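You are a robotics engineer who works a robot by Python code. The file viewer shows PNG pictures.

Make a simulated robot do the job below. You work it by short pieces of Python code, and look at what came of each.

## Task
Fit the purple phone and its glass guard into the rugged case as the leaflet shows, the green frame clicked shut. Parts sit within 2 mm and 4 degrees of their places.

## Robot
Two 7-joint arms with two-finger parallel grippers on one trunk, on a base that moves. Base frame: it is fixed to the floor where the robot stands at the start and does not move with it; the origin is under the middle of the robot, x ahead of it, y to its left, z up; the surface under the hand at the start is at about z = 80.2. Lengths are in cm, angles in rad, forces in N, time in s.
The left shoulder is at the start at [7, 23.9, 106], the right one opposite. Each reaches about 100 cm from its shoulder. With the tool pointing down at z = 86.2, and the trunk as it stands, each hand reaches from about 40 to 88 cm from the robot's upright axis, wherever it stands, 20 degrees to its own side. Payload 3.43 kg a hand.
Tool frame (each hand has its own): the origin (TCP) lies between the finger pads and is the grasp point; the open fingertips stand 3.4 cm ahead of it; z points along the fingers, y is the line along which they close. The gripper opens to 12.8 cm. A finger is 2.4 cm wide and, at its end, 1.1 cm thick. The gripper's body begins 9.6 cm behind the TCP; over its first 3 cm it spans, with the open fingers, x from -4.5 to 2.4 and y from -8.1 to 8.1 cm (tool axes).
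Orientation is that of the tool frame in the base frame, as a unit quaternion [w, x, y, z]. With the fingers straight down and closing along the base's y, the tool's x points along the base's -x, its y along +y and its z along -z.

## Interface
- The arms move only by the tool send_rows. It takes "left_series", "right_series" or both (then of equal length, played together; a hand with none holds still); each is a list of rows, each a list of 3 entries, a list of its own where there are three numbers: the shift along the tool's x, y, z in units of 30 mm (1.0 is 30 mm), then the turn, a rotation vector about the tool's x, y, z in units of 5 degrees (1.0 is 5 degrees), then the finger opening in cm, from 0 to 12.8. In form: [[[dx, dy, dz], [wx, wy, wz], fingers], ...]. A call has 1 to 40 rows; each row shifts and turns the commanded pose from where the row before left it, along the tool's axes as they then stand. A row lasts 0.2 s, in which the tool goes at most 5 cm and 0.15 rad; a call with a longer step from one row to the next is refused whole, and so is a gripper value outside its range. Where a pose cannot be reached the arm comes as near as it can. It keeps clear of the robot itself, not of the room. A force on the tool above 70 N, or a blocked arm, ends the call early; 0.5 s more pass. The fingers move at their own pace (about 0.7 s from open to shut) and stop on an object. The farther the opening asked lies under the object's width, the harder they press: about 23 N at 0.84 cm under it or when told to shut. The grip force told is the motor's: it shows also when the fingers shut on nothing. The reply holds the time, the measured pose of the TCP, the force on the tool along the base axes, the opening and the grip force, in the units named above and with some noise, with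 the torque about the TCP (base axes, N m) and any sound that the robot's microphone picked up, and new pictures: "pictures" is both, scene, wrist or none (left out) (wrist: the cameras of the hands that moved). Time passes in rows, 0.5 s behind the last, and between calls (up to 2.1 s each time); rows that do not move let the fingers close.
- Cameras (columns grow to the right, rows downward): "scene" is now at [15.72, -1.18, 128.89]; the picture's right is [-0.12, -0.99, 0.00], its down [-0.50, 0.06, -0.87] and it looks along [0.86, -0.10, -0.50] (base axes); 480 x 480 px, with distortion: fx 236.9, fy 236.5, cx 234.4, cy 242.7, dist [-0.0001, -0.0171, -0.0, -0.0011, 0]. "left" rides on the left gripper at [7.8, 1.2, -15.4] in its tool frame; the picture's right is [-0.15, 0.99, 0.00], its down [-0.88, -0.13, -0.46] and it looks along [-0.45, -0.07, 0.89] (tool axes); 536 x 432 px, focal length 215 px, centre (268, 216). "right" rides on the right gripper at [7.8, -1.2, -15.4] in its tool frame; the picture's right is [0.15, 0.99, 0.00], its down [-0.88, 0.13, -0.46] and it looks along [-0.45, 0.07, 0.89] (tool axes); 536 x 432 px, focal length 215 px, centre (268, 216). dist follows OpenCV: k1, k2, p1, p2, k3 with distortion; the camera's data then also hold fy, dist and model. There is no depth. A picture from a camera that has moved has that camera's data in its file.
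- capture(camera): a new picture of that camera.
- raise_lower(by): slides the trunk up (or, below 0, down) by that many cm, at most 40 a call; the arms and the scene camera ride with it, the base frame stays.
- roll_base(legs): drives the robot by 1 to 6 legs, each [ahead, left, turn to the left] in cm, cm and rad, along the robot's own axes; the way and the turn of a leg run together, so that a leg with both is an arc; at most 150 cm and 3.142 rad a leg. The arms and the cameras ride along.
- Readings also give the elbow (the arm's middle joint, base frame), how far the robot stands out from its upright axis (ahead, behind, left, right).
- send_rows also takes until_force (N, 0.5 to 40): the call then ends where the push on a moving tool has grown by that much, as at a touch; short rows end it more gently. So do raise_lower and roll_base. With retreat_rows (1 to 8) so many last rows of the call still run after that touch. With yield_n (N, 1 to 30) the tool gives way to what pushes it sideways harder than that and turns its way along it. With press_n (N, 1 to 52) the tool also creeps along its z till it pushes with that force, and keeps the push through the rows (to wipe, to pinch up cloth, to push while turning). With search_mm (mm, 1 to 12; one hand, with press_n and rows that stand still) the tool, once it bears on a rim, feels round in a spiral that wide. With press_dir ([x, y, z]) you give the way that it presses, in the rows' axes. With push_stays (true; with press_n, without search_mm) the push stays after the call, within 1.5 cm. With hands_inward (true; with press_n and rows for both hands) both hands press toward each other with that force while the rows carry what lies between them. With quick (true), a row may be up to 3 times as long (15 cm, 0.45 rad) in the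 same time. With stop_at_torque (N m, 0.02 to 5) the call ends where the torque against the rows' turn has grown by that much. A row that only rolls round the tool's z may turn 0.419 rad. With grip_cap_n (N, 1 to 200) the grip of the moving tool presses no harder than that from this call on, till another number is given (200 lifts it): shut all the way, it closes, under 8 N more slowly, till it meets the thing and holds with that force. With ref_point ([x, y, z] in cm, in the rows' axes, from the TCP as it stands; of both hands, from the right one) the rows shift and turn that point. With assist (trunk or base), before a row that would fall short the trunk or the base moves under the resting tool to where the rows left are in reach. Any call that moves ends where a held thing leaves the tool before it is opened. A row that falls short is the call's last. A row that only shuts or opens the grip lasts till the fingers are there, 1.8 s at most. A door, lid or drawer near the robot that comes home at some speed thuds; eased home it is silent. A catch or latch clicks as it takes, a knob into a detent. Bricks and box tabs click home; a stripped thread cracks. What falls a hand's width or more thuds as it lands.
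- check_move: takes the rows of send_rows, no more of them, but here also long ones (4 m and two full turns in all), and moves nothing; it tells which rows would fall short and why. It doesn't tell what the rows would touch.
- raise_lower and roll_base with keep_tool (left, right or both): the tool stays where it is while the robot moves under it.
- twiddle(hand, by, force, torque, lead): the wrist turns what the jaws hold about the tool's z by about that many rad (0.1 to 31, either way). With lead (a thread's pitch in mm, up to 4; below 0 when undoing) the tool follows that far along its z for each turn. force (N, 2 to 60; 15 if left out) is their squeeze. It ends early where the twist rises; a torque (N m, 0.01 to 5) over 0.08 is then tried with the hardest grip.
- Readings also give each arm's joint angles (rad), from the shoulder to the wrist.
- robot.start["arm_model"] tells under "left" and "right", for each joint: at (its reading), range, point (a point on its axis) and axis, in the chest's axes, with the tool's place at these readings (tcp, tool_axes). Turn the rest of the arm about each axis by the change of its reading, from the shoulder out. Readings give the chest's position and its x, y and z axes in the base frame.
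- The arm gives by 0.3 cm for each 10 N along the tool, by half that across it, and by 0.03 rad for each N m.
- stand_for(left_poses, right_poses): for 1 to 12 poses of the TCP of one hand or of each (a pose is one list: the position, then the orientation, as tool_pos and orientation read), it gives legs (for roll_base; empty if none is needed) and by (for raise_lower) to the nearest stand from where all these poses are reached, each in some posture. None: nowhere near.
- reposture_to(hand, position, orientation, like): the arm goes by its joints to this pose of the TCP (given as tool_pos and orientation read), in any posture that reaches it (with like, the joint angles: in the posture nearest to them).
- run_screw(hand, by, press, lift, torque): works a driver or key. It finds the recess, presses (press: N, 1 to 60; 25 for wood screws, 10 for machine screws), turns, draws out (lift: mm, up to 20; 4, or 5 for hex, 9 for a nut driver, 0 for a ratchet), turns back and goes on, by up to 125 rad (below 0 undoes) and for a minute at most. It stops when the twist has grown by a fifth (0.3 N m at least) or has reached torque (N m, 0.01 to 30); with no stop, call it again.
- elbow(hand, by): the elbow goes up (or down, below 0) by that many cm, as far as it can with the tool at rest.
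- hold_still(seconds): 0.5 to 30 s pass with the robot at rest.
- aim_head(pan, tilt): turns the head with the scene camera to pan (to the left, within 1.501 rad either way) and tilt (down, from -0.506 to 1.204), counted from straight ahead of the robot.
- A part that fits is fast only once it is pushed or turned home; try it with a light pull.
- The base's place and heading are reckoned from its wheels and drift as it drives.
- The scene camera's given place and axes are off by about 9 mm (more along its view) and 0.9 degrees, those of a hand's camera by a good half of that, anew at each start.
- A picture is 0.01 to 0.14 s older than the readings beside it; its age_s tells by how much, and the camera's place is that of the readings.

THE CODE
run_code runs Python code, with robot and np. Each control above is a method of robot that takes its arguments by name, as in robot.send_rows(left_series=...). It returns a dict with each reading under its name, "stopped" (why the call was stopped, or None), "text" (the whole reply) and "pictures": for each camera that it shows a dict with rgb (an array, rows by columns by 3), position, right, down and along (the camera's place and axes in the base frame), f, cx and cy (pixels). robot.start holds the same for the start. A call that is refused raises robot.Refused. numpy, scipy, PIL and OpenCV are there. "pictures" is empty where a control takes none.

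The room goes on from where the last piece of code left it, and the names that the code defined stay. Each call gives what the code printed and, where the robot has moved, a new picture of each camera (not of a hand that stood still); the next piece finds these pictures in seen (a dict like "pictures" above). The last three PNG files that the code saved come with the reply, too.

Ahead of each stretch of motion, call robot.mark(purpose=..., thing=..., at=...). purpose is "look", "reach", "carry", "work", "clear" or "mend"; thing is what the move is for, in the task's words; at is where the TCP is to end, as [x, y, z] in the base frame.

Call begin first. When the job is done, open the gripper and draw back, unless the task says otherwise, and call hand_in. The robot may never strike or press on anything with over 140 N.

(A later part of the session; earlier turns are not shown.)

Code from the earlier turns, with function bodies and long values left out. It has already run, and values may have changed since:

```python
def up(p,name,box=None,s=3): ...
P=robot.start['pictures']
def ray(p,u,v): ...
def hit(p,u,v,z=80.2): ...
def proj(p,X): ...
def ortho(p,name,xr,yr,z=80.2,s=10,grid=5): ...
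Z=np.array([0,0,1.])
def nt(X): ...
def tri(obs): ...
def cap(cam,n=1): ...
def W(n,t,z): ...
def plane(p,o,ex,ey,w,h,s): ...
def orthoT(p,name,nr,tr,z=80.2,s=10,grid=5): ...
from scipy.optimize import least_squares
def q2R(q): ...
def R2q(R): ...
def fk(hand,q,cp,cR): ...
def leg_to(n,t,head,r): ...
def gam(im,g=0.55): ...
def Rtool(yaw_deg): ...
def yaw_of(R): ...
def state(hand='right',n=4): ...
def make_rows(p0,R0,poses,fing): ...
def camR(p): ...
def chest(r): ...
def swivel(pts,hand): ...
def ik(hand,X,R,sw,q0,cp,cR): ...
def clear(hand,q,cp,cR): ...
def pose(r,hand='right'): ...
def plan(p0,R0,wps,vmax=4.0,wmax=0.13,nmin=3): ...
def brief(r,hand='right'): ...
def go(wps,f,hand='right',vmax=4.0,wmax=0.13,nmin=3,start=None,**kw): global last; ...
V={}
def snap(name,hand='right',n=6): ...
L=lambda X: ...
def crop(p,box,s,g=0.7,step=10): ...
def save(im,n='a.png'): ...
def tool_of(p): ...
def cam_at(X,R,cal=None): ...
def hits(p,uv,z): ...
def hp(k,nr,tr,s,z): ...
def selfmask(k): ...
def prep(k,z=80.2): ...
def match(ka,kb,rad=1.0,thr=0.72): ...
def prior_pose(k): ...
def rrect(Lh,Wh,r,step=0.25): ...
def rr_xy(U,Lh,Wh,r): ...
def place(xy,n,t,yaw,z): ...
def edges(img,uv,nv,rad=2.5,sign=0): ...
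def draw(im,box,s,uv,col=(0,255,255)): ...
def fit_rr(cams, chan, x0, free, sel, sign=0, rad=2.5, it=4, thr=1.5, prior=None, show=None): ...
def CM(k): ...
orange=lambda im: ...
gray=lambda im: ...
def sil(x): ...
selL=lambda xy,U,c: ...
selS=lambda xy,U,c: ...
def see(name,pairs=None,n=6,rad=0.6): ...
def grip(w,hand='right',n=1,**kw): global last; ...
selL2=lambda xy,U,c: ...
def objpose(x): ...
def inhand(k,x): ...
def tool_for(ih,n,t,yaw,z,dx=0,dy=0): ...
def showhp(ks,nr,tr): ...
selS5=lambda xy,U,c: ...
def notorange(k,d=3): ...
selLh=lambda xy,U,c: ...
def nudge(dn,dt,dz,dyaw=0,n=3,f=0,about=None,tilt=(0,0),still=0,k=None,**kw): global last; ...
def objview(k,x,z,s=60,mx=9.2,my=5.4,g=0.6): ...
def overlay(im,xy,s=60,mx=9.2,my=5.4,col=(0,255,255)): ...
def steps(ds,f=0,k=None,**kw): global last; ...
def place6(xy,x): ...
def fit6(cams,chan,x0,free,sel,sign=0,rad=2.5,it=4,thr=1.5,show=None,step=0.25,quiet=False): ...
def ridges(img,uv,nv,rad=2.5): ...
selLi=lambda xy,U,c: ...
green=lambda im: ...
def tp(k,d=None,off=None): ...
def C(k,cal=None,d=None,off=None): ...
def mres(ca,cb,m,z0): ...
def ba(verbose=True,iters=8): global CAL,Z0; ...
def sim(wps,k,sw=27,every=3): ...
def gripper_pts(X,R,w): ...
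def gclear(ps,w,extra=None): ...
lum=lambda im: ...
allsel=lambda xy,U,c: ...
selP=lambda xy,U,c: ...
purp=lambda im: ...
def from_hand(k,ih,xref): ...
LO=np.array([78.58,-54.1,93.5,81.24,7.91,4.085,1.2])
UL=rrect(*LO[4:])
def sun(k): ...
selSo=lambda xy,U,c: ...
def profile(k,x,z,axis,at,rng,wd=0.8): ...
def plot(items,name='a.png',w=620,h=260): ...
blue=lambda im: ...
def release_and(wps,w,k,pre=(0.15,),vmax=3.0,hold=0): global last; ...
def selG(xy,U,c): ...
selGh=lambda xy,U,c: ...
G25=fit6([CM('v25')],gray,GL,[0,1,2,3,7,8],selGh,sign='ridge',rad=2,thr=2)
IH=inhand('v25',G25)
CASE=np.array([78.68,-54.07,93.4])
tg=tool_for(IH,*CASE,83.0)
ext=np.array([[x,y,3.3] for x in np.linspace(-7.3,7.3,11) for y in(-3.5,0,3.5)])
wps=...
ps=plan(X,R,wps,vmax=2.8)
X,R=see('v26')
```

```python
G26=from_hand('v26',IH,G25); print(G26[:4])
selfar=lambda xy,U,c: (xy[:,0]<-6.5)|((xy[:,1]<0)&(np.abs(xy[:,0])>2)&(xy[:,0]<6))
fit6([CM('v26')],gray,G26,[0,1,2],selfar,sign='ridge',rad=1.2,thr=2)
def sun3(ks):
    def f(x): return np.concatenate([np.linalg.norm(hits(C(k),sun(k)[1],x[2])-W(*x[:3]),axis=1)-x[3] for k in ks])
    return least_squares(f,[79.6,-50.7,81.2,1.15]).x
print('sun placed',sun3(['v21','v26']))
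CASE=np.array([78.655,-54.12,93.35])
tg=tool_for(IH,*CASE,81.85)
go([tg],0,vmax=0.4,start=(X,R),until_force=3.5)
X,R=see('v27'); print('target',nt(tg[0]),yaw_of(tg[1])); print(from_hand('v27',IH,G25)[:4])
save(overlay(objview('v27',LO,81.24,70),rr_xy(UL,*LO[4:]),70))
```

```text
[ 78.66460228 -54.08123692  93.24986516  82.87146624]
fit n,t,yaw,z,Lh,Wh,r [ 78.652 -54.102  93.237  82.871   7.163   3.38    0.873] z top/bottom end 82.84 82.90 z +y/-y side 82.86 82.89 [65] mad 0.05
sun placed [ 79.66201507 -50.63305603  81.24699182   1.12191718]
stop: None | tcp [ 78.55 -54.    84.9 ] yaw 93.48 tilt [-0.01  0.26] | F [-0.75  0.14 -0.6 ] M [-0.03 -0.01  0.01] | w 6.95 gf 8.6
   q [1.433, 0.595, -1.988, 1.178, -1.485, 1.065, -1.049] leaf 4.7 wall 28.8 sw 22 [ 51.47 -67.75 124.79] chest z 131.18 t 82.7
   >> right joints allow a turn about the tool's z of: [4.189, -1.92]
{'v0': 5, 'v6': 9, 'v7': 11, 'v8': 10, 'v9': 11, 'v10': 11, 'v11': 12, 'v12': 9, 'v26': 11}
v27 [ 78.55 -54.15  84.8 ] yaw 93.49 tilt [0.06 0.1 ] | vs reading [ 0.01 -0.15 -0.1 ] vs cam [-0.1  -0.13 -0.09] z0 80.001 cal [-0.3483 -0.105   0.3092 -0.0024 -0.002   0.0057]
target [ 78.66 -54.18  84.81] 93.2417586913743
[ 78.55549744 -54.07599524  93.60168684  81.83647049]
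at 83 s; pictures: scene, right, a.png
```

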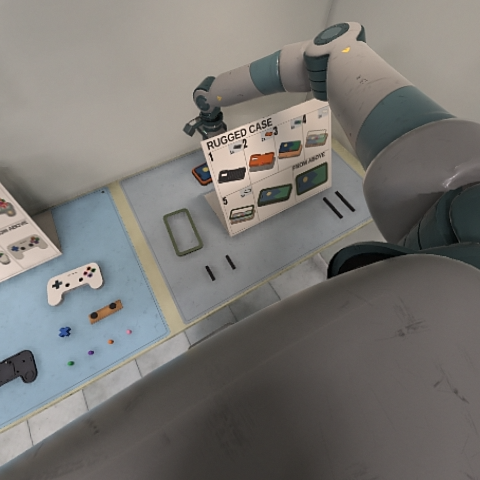

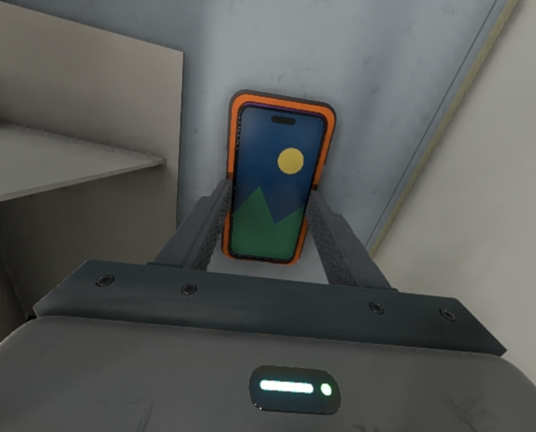

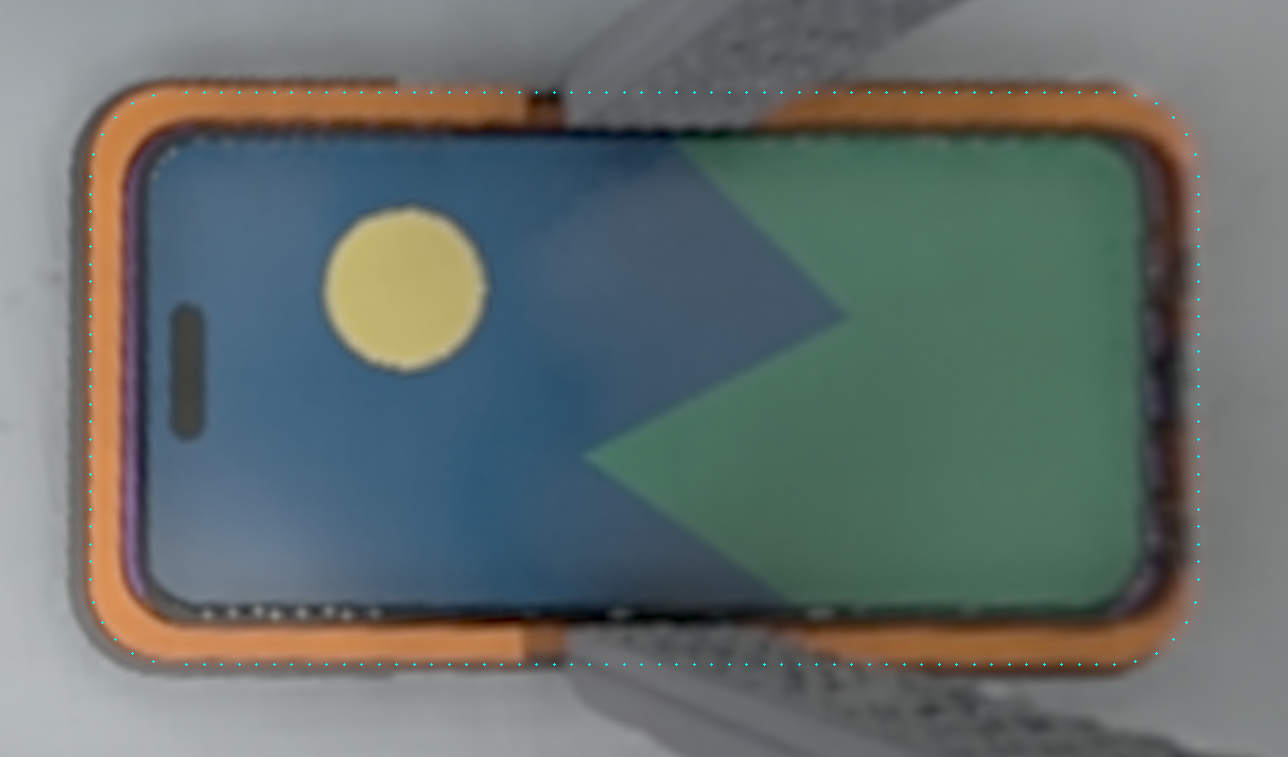

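```python
steps([(0.07,0,-0.03,-0.15),(0,0,-0.06),(0,0,-0.08),(0,0,-0.08),(0,0,-0.08),(0,0,-0.05)],k='v27',until_force=3)
X,R=see('v28'); print(from_hand('v28',IH,G25)[:4])
save(overlay(objview('v28',LO,81.24,70),rr_xy(UL,*LO[4:]),70))
def sunpos(k,z=81.24):
    e=hits(C(k),sun(k)[1],z)
    return least_squares(lambda x: np.linalg.norm(e-W(x[0],x[1],z),axis=1)-x[2],[79.6,-50.7,1.12]).x.round(3)
for k in('v21','v26','v27','v28'): print(k,sunpos(k))
```

```text
stop: stopped in row 6 (right hand): the force on the tool changed by as much as was asked; the commanded pose now lies on the row's line, as far along as the tool got | tcp [ 78.71 -53.99  84.89] yaw 93.48 tilt [-0.01  0.26] | F [-0.39 -0.58  0.6 ] M [-0.04 -0.02  0.  ] | w 6.95 gf 9.3
   q [1.431, 0.592, -1.986, 1.169, -1.485, 1.066, -1.052] leaf 4.7 wall 28.9 sw 22 [ 51.52 -67.63 124.73] chest z 131.18 t 84.3
   >> right joints allow a turn about the tool's z of: [4.014, -1.92]
   >> stopped in row 6 (right hand): the force on the tool changed by as much as was asked; the commanded pose now lies on the row's line, as far along as the tool got
{'v0': 4, 'v6': 9, 'v7': 11, 'v8': 10, 'v9': 10, 'v10': 10, 'v11': 12, 'v12': 9, 'v26': 13, 'v27': 23}
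v28 [ 78.68 -54.14  84.77] yaw 93.44 tilt [-0.05  0.06] | vs reading [-0.03 -0.15 -0.12] vs cam [-0.03  0.01  0.08] z0 80.004 cal [-0.3452 -0.1054  0.3062 -0.0024 -0.002   0.0058]
[ 78.67213903 -54.06817269  93.54696831  81.81283424]
v21 [ 79.661 -50.62    1.124]
v26 [ 79.663 -50.63    1.121]
v27 [ 79.655 -50.603   1.118]
v28 [ 79.653 -50.6     1.119]
at 84 s; pictures: scene, a.png
```

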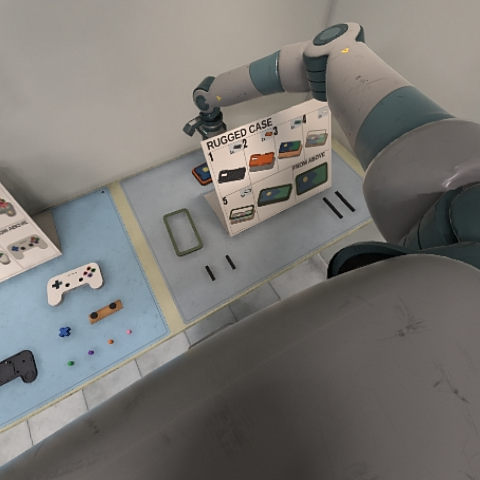

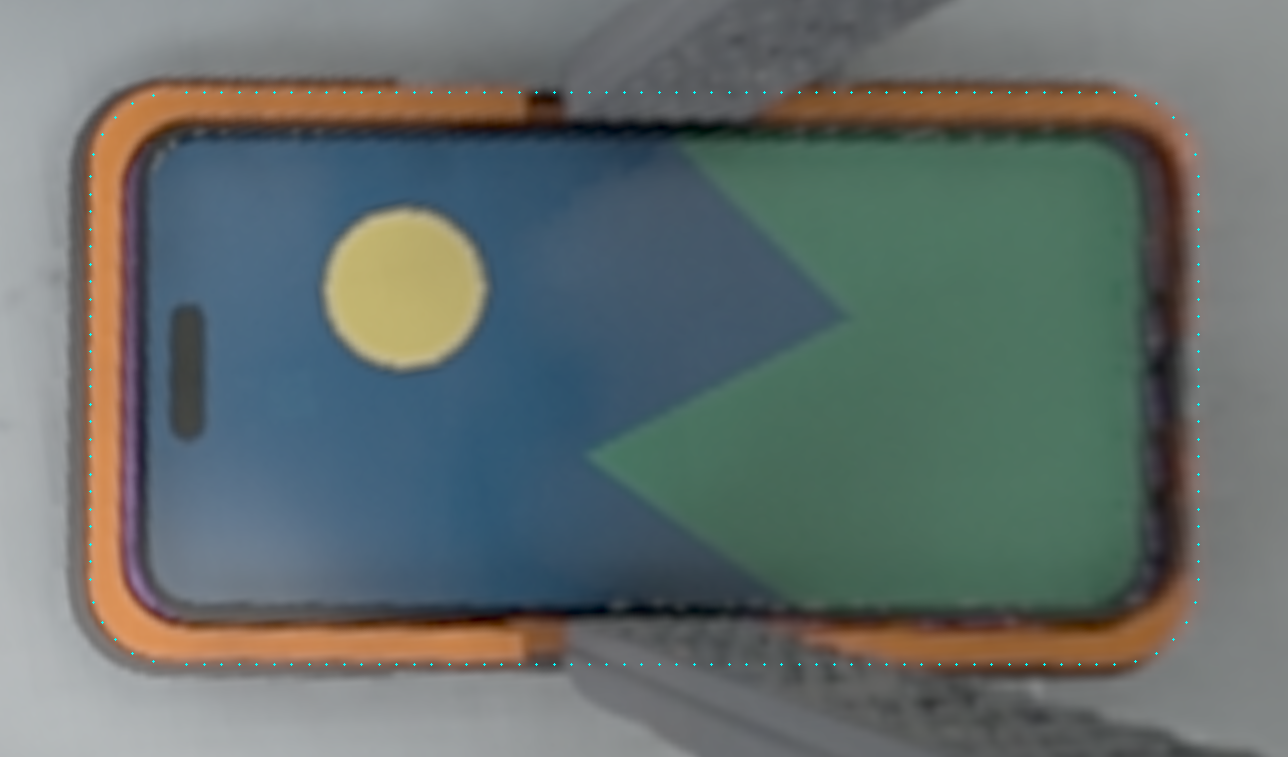

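```python
robot.mark(purpose="clear",thing="glass guard",at=L(X+4*Z))
last=robot.send_rows(right_series=[[[0,0,0],[0,0,0],7.4],[[0,0,-0.05/3],[0,0,0],8.4],[[0,0,-0.5/3],[0,0,0],9.5],[[0,0,-1.0/3],[0,0,0],10.2],[[0,0,-0.6/3],[0,0,0],10.2]]); brief(last)
X,R=see('v29'); print(sunpos('v29'))
save(overlay(objview('v29',LO,81.35,70),rr_xy(UL,*LO[4:]),70))
plot([('top end',profile('v29',CASE,81.4,0,1.5,(6.8,8.4))),('bottom end',profile('v29',CASE,81.4,0,1.8,(-8.4,-6.8),0.6)),('-y top',profile('v29',CASE,81.4,1,5,(-4.6,-3.0))),('+y top',profile('v29',CASE,81.4,1,5,(3.0,4.6))),('-y bot',profile('v29',CASE,81.4,1,-5,(-4.6,-3.0))),('+y bot',profile('v29',CASE,81.4,1,-5,(3.0,4.6)))],'b.png')
```

```text
stop: None | tcp [ 78.57 -53.92  86.84] yaw 92.96 tilt [-0.21  0.14] | F [ 1.36  0.41 -0.7 ] M [ 0.02 -0.   -0.02] | w 10.25 gf 0.1
   q [1.464, 0.609, -1.983, 1.21, -1.484, 1.096, -1.03] leaf 6.1 wall 28.2 sw 21 [ 51.34 -68.26 125.98] chest z 131.18 t 86.3
   >> right joints allow a turn about the tool's z of: [4.189, -1.92]
{'v0': 8, 'v1': 4, 'v5': 6, 'v6': 10, 'v7': 9, 'v8': 9, 'v9': 8, 'v10': 9, 'v11': 20, 'v12': 14, 'v21': 6, 'v26': 15, 'v27': 13, 'v28': 12}
v29 [ 78.6  -54.13  86.88] yaw 93.07 tilt [-0.06  0.17] | vs reading [ 0.03 -0.21  0.04] vs cam [-0.07 -0.13 -0.11] z0 80.007 cal [-0.3485 -0.11    0.3044 -0.0022 -0.0019  0.0059]
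[ 79.652 -50.613   1.118]
at 86 s; pictures: scene, right, a.png, b.png
```

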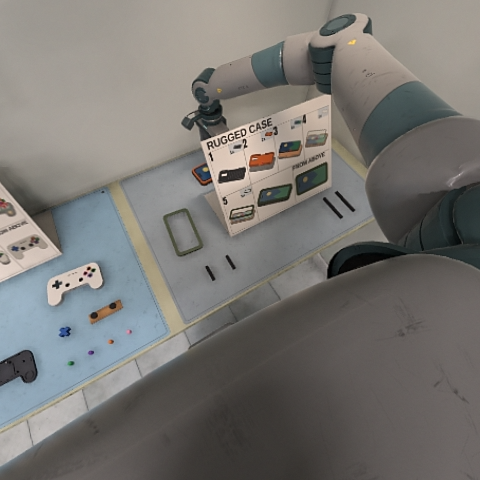

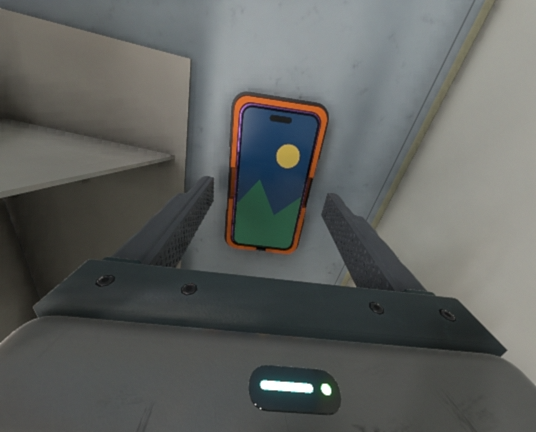

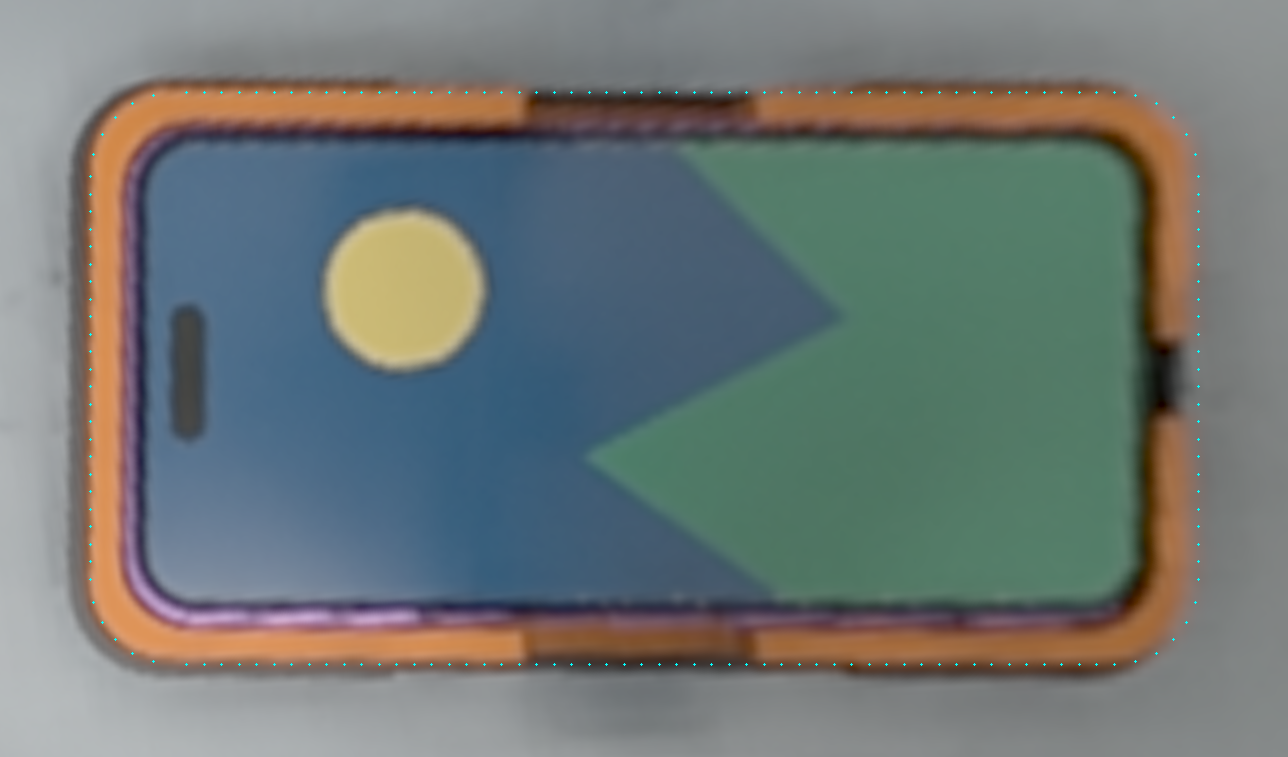

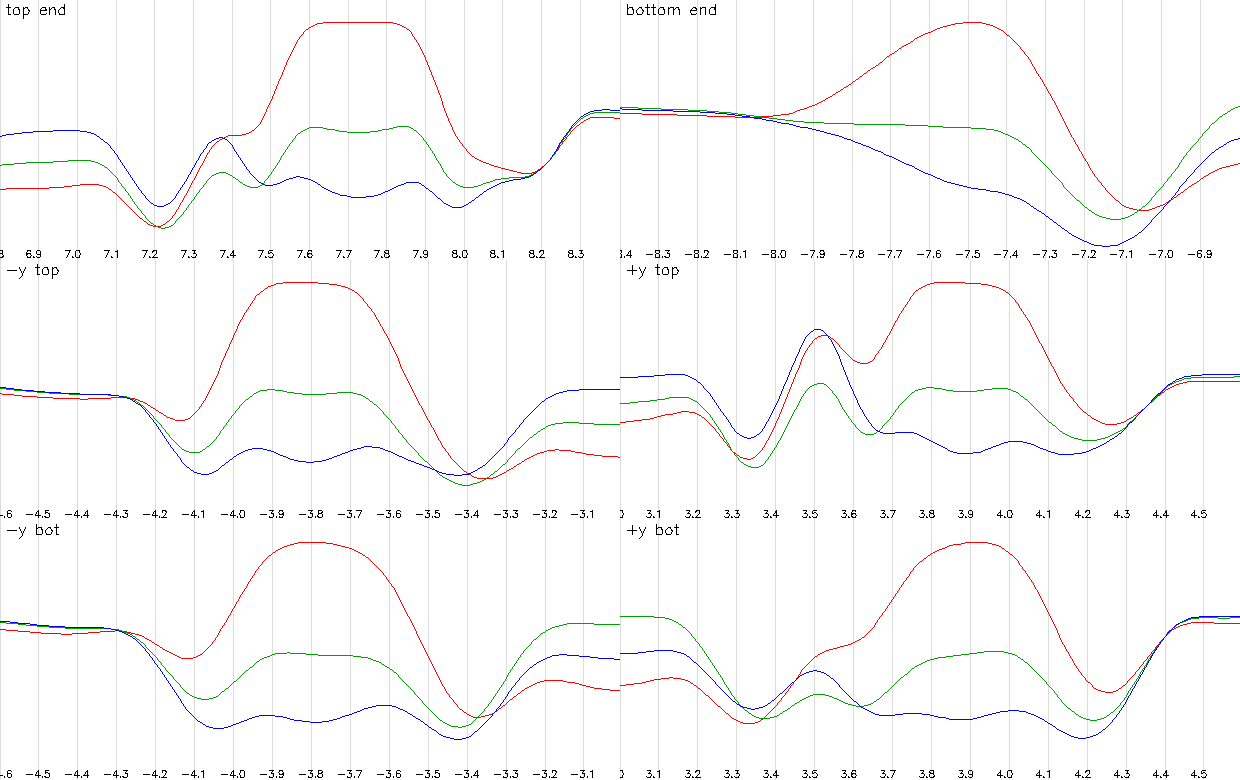

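```python
grn=lambda im: im[...,1]-im[...,2]
F0=[60.7,-31.8,173.5,80.7,8.17,4.33,1.45]
def selF(xy,U,c): return sil(F0)(xy,U,c)
FR=fit6([CM('v12'),CM('v22'),CM('v23'),CM('v25')],blue,F0,[0,1,2,3,4,5,6],selF,sign=1,rad=2)
save(np.vstack([crop(V['v25'],(350,120,536,280),6,0.55,0)]),'a.png')
save(crop(V['v12'],(50,0,225,62),7,0.55,0),'b.png')
a=crop(P['right'],(408,152,482,254),8,0.55,0); b=crop(P['left'],(102,104,212,212),8,0.55,0)
save(np.hstack([np.vstack([a,np.zeros((b.shape[0]-a.shape[0],)+a.shape[1:],np.uint8)]),b]),'c.png')
```

```text
fit n,t,yaw,z,Lh,Wh,r [ 60.831 -31.818 173.038  80.714   8.208   4.394   1.419] z top/bottom end 80.71 80.71 z +y/-y side 80.71 80.71 [0, 139, 142, 130] mad 0.05
at 86 s; pictures: a.png, b.png, c.png
```

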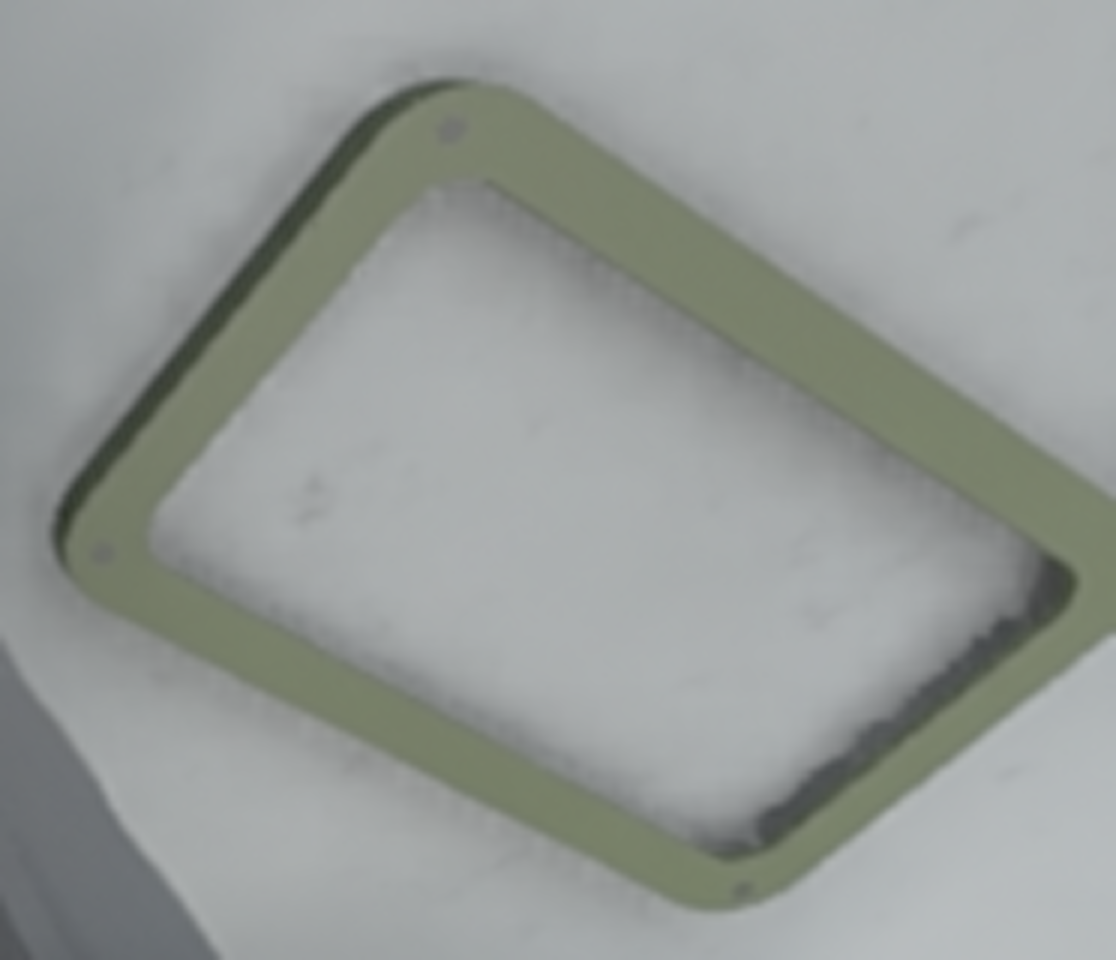

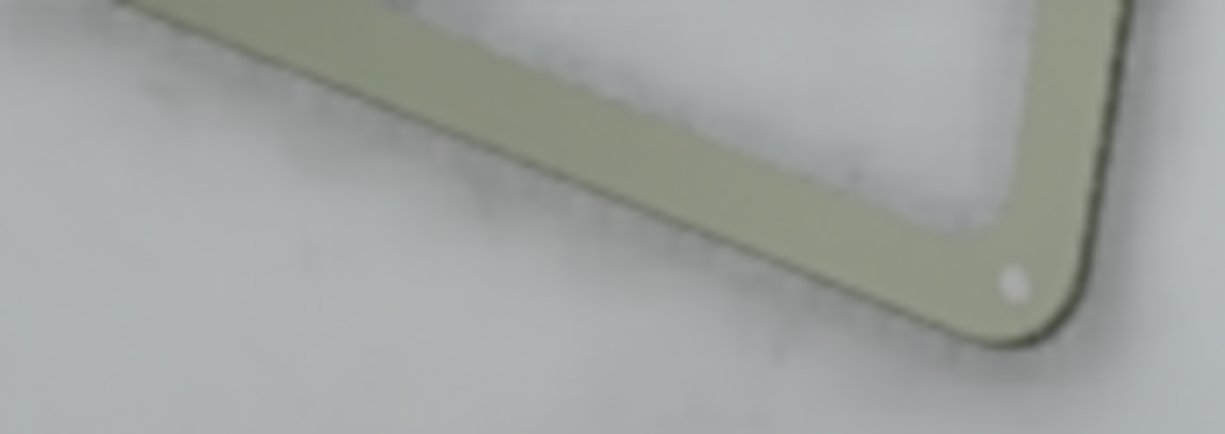

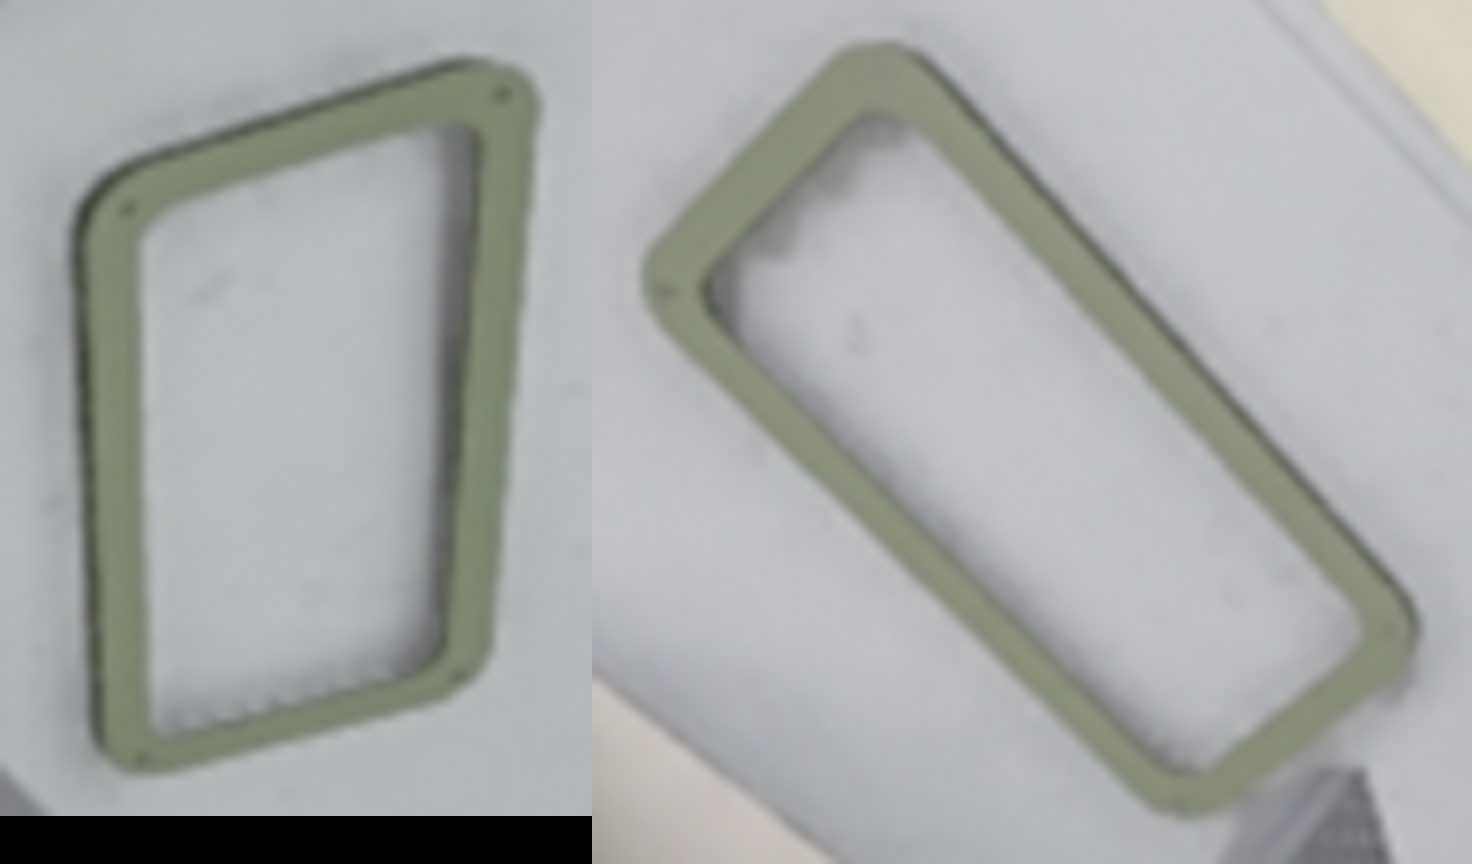

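```python
G=W(FR[0],FR[1],86.0); Rg=Rtool(FR[2])
wps=[(W(78.5,-39,89.5),Rtool(102)),(W(70,-31.5,89.5),Rtool(148)),(G+W(0.8,0,1.3),Rtool(FR[2]-2)),(G,Rg)]
ps=plan(X,R,wps,vmax=3.5); print(len(ps),gclear(ps,10.2).min(0))
robot.mark(purpose="reach",thing="green frame",at=L(W(FR[0],FR[1],83.55)))
if gclear(ps,10.2).min()>2.8:
    go(wps,10.2,vmax=3.5,start=(X,R))
    X,R=see('v30')
    FR=fit6([CM('v22'),CM('v25'),CM('v30')],blue,FR,[0,1,2,3,4,5,6],selF,sign=1,rad=2)
    FI=fit6([CM('v30')],blue,np.r_[FR[:4],7.15,3.33,0.6],[0,1,2,4,5,6],allsel,sign=-1,rad=2,show='a.png')
```

```text
17 [ 3.7  3.  46.7]
stop: None | tcp [ 60.62 -31.74  86.1 ] yaw 173.27 tilt [0.25 0.03] | F [ 0.83  0.16 -1.7 ] M [ 0.03  0.01 -0.03] | w 10.25 gf 0.0
   q [1.503, 0.414, -2.089, 1.848, -1.815, 1.068, -1.511] leaf 6.8 wall 35.7 sw 21 [ 55.08 -60.81 126.84] chest z 131.12 t 90.2
   >> right joints allow a turn about the tool's z of: [4.712, -1.396]
{'v0': 13, 'v12': 5, 'v22': 12, 'v23': 10, 'v24': 11, 'v25': 11}
v30 [ 60.72 -31.99  85.99] yaw 173.34 tilt [0.27 0.07] | vs reading [ 0.1  -0.25 -0.11] vs cam [-0.09 -0.21  0.11] z0 80.006 cal [-0.3483 -0.1156  0.3018 -0.0022 -0.0017  0.006 ]
fit n,t,yaw,z,Lh,Wh,r [ 60.795 -31.813 173.041  80.755   8.179   4.39    1.427] z top/bottom end 80.76 80.76 z +y/-y side 80.76 80.76 [138, 132, 163] mad 0.09
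fit n,t,yaw,z,Lh,Wh,r [ 60.785 -31.826 172.725  80.755   6.991   3.257 -43.307] z top/bottom end 80.76 80.76 z +y/-y side 80.76 80.76 [15] mad 0.13
at 90 s; pictures: scene, right, a.png
```

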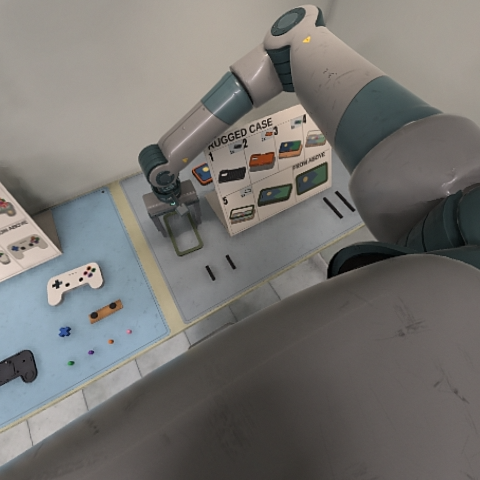

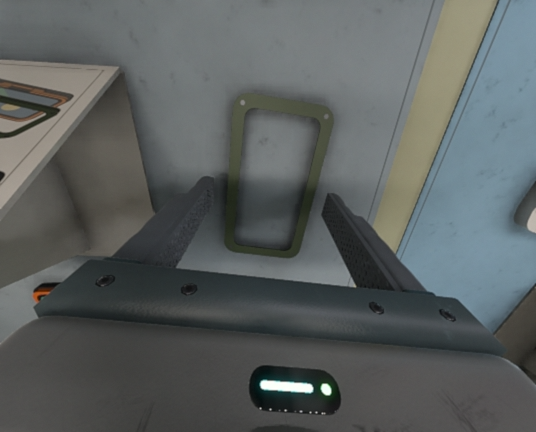

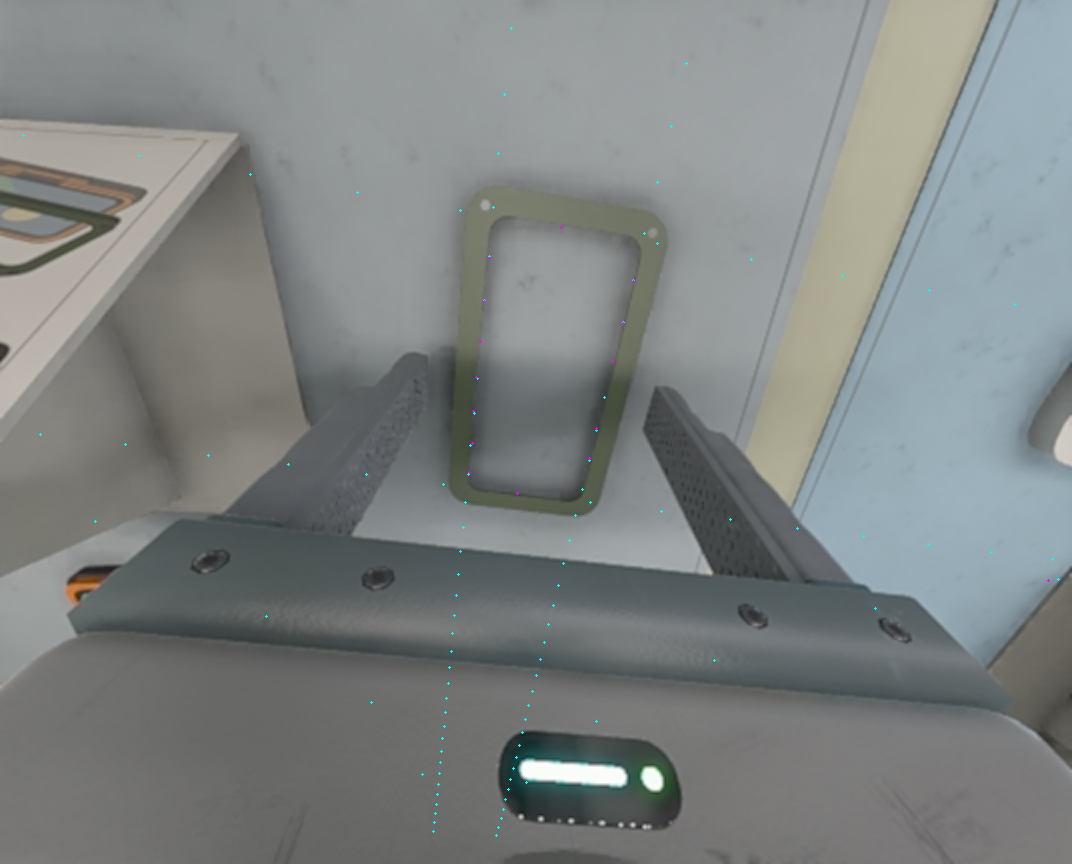

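```python
G=W(FR[0],FR[1],83.6); Rg=Rtool(FR[2])
go([(G+1.3*Z,Rg),(G,Rg)],10.2,vmax=0.7,start=(X,R),until_force=5)
X,R=see('v31'); print('target',nt(G))
F31=fit6([CM('v31')],blue,FR,[0,1,2,3],selF,sign=1,rad=2); ih=inhand('v31',F31)[0]; print(ih)
if last['stopped'] is None and abs(ih[0])<0.4 and abs(ih[1])<0.4 and ih[2]<3.0:
    grip(0,grip_cap_n=200)
    X,R=see('v32')
    selFh=lambda xy,U,c:(np.abs(xy[:,0]+0.6)>2.3)
    F32=fit6([CM('v32')],blue,F31,[0,1,2,3,7,8],selFh,sign=1,rad=2.5); print(inhand('v32',F32)[0])
    save(objview('v32',F32,F32[3],70))
```

```text
stop: None | tcp [ 60.79 -31.59  83.63] yaw 172.79 tilt [-0.12 -0.32] | F [-0.94  0.39  0.1 ] M [ 0.01 -0.01  0.  ] | w 10.25 gf 0.0
   q [1.461, 0.394, -2.098, 1.796, -1.831, 1.054, -1.517] leaf 5.3 wall 36.5 sw 21 [ 55.14 -60.01 125.1 ] chest z 131.12 t 92.5
   >> right joints allow a turn about the tool's z of: [4.712, -1.396]
{'v0': 12, 'v22': 12, 'v23': 9, 'v24': 9, 'v25': 10, 'v30': 21}
v31 [ 60.85 -31.83  83.63] yaw 172.77 tilt [-0.06 -0.37] | vs reading [ 0.06 -0.24  0.  ] vs cam [-0.03 -0.19 -0.03] z0 80.006 cal [-0.3481 -0.1171  0.3002 -0.0022 -0.0016  0.0061]
target [ 60.8  -31.81  83.6 ]
fit n,t,yaw,z,Lh,Wh,r [ 60.801 -31.826 172.939  80.832   8.179   4.39    1.427] z top/bottom end 80.83 80.83 z +y/-y side 80.83 80.83 [127] mad 0.14
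[0.05010742 0.01443878 2.801902  ]
stop: None | tcp [ 60.82 -31.61  83.64] yaw 172.79 tilt [-0.23 -0.28] | F [ 1.3  -0.39 -0.3 ] M [-0.01  0.03  0.07] | w 8.72 gf 23.0
   q [1.461, 0.394, -2.096, 1.794, -1.827, 1.054, -1.52] leaf 5.3 wall 36.5 sw 21 [ 55.15 -60.   125.1 ] chest z 131.12 t 93.6
   >> left_mean force: [-0.11, 0.26, 0.05]
   >> right_mean force: [0.23, 0.31, -0.09]
   >> right joints allow a turn about the tool's z of: [4.712, -1.396]
{'v0': 10, 'v12': 4, 'v22': 10, 'v23': 9, 'v24': 9, 'v25': 8, 'v30': 20, 'v31': 25}
v32 [ 60.91 -31.87  83.6 ] yaw 172.83 tilt [-0.23 -0.35] | vs reading [ 0.09 -0.26 -0.04] vs cam [-0.05 -0.09 -0.07] z0 80.009 cal [-0.3514 -0.1202  0.2992 -0.002  -0.0015  0.0061]
fit n,t,yaw,z,Lh,Wh,r [ 60.811 -31.903 172.957  80.867   8.179   4.39    1.427] z top/bottom end 80.95 80.78 z +y/-y side 80.89 80.84 [113] mad 0.11
[ 0.08809604 -0.02660022  2.73506749]
at 94 s; pictures: scene, right, a.png
```

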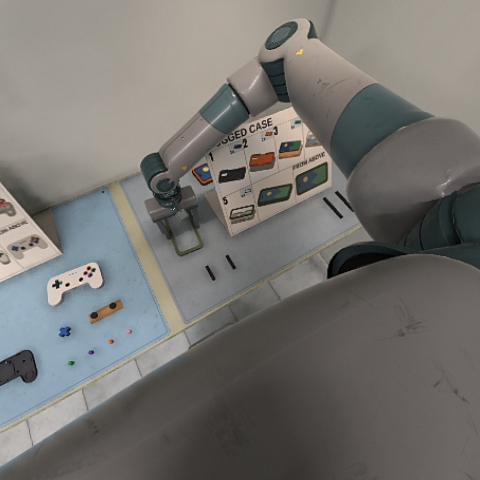

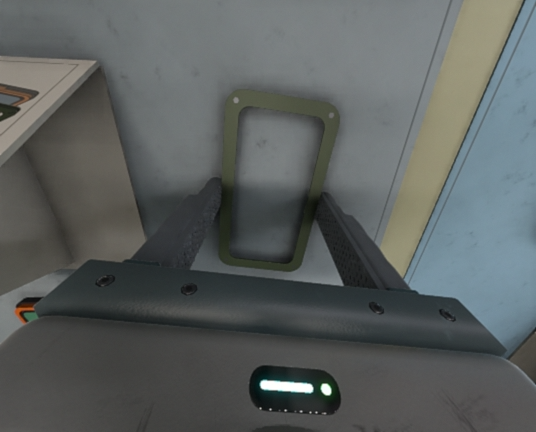

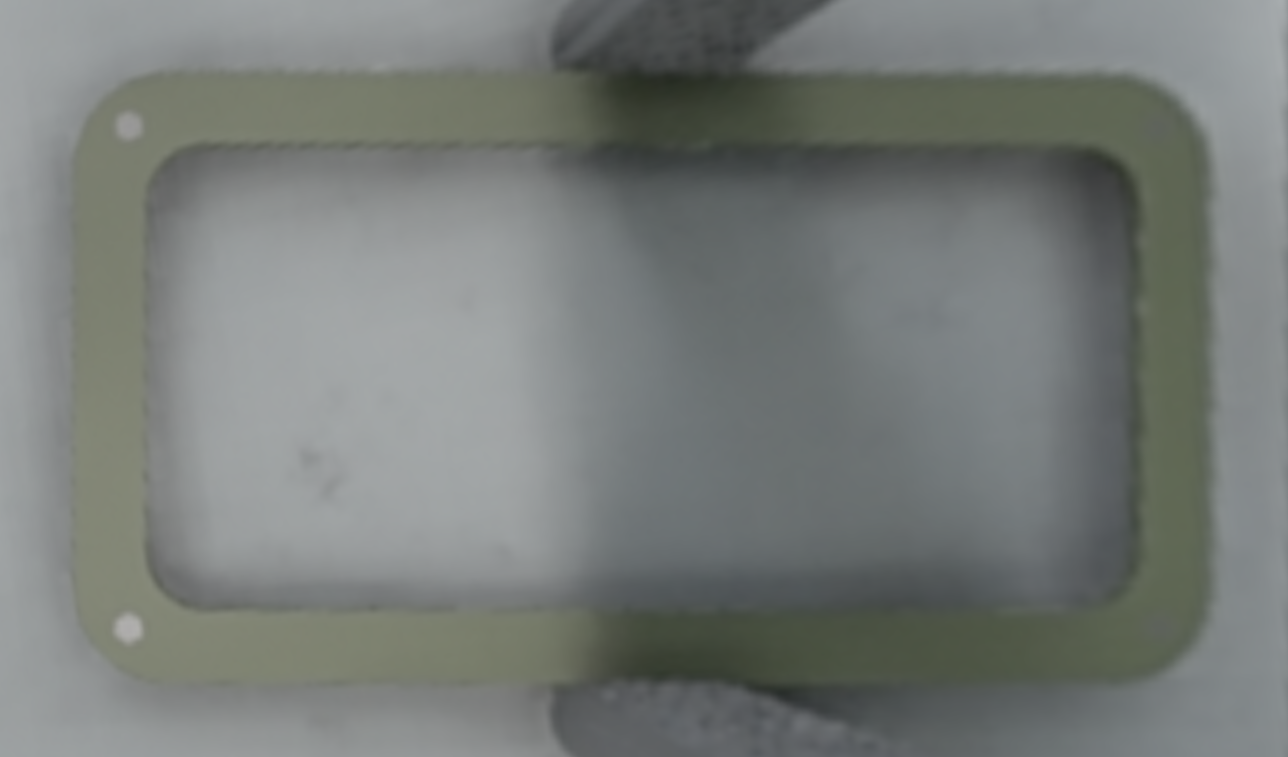

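```python
F32=fit6([CM('v32')],grn,np.r_[F32[:3],80.78,8.18,4.39,1.43,0,0],[0,1,2,4,5],selFh,sign=-1,rad=2.5,thr=0.8)
FI=fit6([CM('v32')],grn,np.r_[F32[:4],7.1,3.32,0.7,0,0],[0,1,2,4,5],selFh,sign=1,rad=2.5,thr=0.8)
F32b=fit6([CM('v32')],blue,np.r_[F32[:3],80.78,8.18,4.39,1.43,0,0],[0,1,2,4,5],selFh,sign=1,rad=2.5)
Fm=F32.copy(); Fm[:3]=(F32[:3]+FI[:3]+F32b[:3])/3
IH=inhand('v32',Fm); print(IH[0])
for k in('v21','v26','v29'):
    fit6([CM(k)],orange,np.r_[78.62,-54.08,93.35,81.3,7.9,4.08,1.2],[0,1,2,4,5],selLh,sign=-1)
    fit6([CM(k)],blue,[78.6,-54.06,93.4,80.9,8.17,4.35,1.45],[0,1,2,5],selSo,sign=1,rad=1.5)
CASE=np.array([78.63,-54.07,93.35])
tg=tool_for(IH,*CASE,83.1)
wps=[(X+W(0.2,0,3),R),(W(69,-31.5,88.5),Rtool(148)),(W(78,-38,88.5),Rtool(103)),(tg[0]+W(0,1.5,1.3),tg[1]),tg]
ext=np.array([[x,y,3.6] for x in np.linspace(-8.2,8.2,11) for y in(-4.4,0,4.4)])
ps=plan(X,R,wps,vmax=3.0); print(len(ps),gclear(ps,8.8,ext).min(0))
robot.mark(purpose="carry",thing="green frame",at=L(tool_for(IH,*CASE,81.7)[0]))
if gclear(ps,8.8,ext).min()>2.8:
    go(wps,0,vmax=3.0,start=(X,R))
    X,R=see('v33'); print('target',nt(tg[0]),yaw_of(tg[1])); print(from_hand('v33',IH,Fm)[:4],sunpos('v33'))
    save(overlay(objview('v33',LO,81.35,70),rr_xy(UL,*LO[4:]),70))
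```

```text
fit n,t,yaw,z,Lh,Wh,r [ 60.808 -31.898 172.861  80.78    8.159   4.38    1.43 ] z top/bottom end 80.78 80.78 z +y/-y side 80.78 80.78 [114] mad 0.09
fit n,t,yaw,z,Lh,Wh,r [ 60.793 -31.887 172.928  80.78    7.096   3.327   0.7  ] z top/bottom end 80.78 80.78 z +y/-y side 80.78 80.78 [128] mad 0.14
fit n,t,yaw,z,Lh,Wh,r [ 60.79  -31.903 172.871  80.78    8.168   4.415   1.43 ] z top/bottom end 80.78 80.78 z +y/-y side 80.78 80.78 [113] mad 0.16
[ 0.10242353 -0.02121663  2.82167301]
fit n,t,yaw,z,Lh,Wh,r [ 78.639 -54.061  93.376  81.3     7.879   4.11    1.2  ] z top/bottom end 81.30 81.30 z +y/-y side 81.30 81.30 [134] mad 0.05
fit n,t,yaw,z,Lh,Wh,r [ 78.607 -54.041  93.372  80.9     8.17    4.361   1.45 ] z top/bottom end 80.90 80.90 z +y/-y side 80.90 80.90 [68] mad 0.08
fit n,t,yaw,z,Lh,Wh,r [ 78.646 -54.071  93.431  81.3     7.893   4.116   1.2  ] z top/bottom end 81.30 81.30 z +y/-y side 81.30 81.30 [116] mad 0.08
fit n,t,yaw,z,Lh,Wh,r [ 78.592 -54.036  93.409  80.9     8.17    4.374   1.45 ] z top/bottom end 80.90 80.90 z +y/-y side 80.90 80.90 [62] mad 0.10
fit n,t,yaw,z,Lh,Wh,r [ 78.614 -54.037  93.267  81.3     7.875   4.098   1.2  ] z top/bottom end 81.30 81.30 z +y/-y side 81.30 81.30 [134] mad 0.07
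fit n,t,yaw,z,Lh,Wh,r [ 78.589 -54.022  93.316  80.9     8.17    4.367   1.45 ] z top/bottom end 80.90 80.90 z +y/-y side 80.90 80.90 [68] mad 0.06
18 [ 3.7  3.3 42.4]
stop: None | tcp [ 78.66 -54.03  85.93] yaw 93.47 tilt [-0.19  0.55] | F [-0.25  0.53 -0.5 ] M [-0.03 -0.03  0.  ] | w 8.72 gf 22.8
   q [1.443, 0.606, -1.97, 1.192, -1.485, 1.086, -1.047] leaf 5.4 wall 28.4 sw 21 [ 51.36 -68.07 125.15] chest z 131.09 t 98.4
   >> right joints allow a turn about the tool's z of: [4.014, -1.92]
{'v0': 4, 'v6': 6, 'v7': 6, 'v8': 7, 'v9': 7, 'v10': 7, 'v11': 8, 'v12': 8, 'v26': 9, 'v27': 7, 'v28': 8, 'v29': 13}
v33 [ 78.63 -54.07  85.88] yaw 93.37 tilt [-0.17  0.51] | vs reading [-0.03 -0.05 -0.05] vs cam [-0.08  0.   -0.04] z0 80.013 cal [-0.3503 -0.1204  0.2954 -0.002  -0.0016  0.0062]
target [ 78.68 -54.18  85.92] 93.28869323782793
[ 78.59875352 -53.94752919  93.43034858  83.06049011] [ 79.65  -50.6     1.119]
at 98 s; pictures: scene, right, a.png
```

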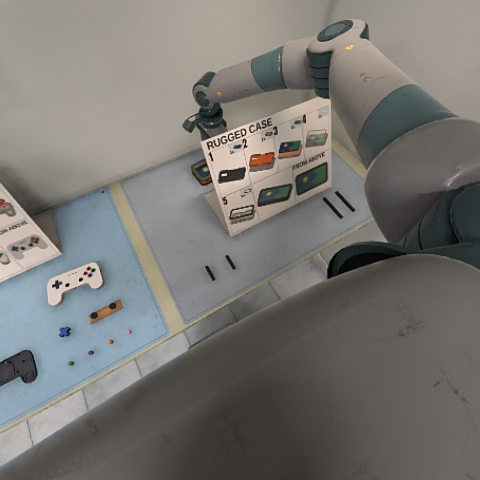

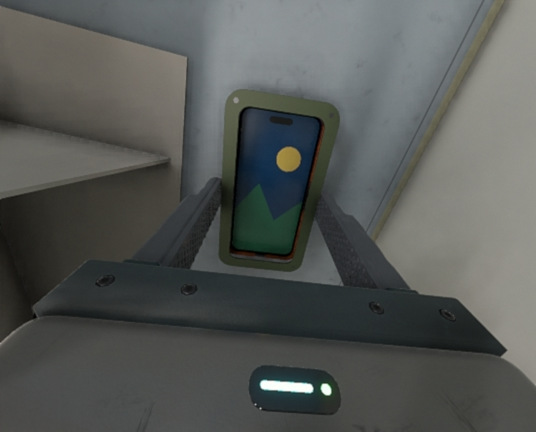

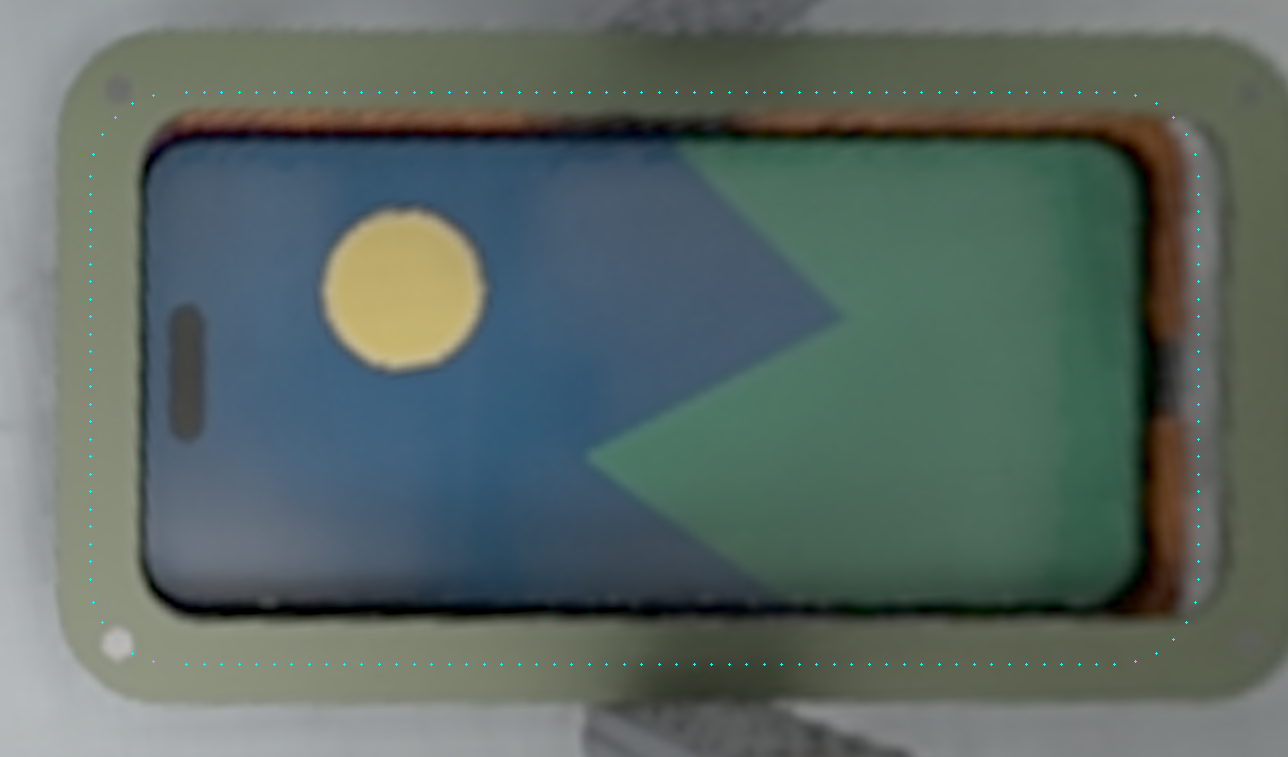

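```python
F33=fit6([CM('v33')],grn,from_hand('v33',IH,Fm),[0,1,2],selFh,sign=-1,rad=2,thr=0.8)
CASE=np.array([78.61,-54.05,93.33])
tg=tool_for(IH,*CASE,82.32)
go([tg],0,vmax=0.4,start=(X,R),until_force=3.5)
X,R=see('v34'); print('target',nt(tg[0]),yaw_of(tg[1])); print(from_hand('v34',IH,Fm)[:4],sunpos('v34'))
```

```text
fit n,t,yaw,z,Lh,Wh,r [ 78.611 -53.957  93.448  83.06    8.159   4.38    1.43 ] z top/bottom end 83.06 83.06 z +y/-y side 83.06 83.06 [112] mad 0.13
stop: None | tcp [ 78.72 -54.09  85.14] yaw 93.48 tilt [-0.51 -0.03] | F [-0.67  0.08  0.8 ] M [0.03 0.02 0.  ] | w 8.72 gf 22.7
   q [1.429, 0.593, -1.972, 1.169, -1.485, 1.086, -1.056] leaf 4.8 wall 28.9 sw 21 [ 51.55 -67.59 124.6 ] chest z 131.09 t 99.7
   >> right joints allow a turn about the tool's z of: [4.014, -1.92]
{'v0': 5, 'v6': 9, 'v7': 9, 'v8': 8, 'v9': 7, 'v10': 9, 'v11': 12, 'v12': 7, 'v26': 14, 'v27': 14, 'v28': 12, 'v29': 11, 'v33': 14}
v34 [ 78.7 -54.1  85.2] yaw 93.34 tilt [-0.53 -0.1 ] | vs reading [-0.02 -0.01  0.06] vs cam [0.   0.08 0.14] z0 80.014 cal [-0.3475 -0.1204  0.2913 -0.002  -0.0016  0.0064]
target [ 78.66 -54.16  85.14] 93.26869323782793
[ 78.64728348 -54.00748984  93.40554704  82.3786159 ] [ 79.665 -50.586   1.12 ]
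at 100 s; pictures: scene, right
```

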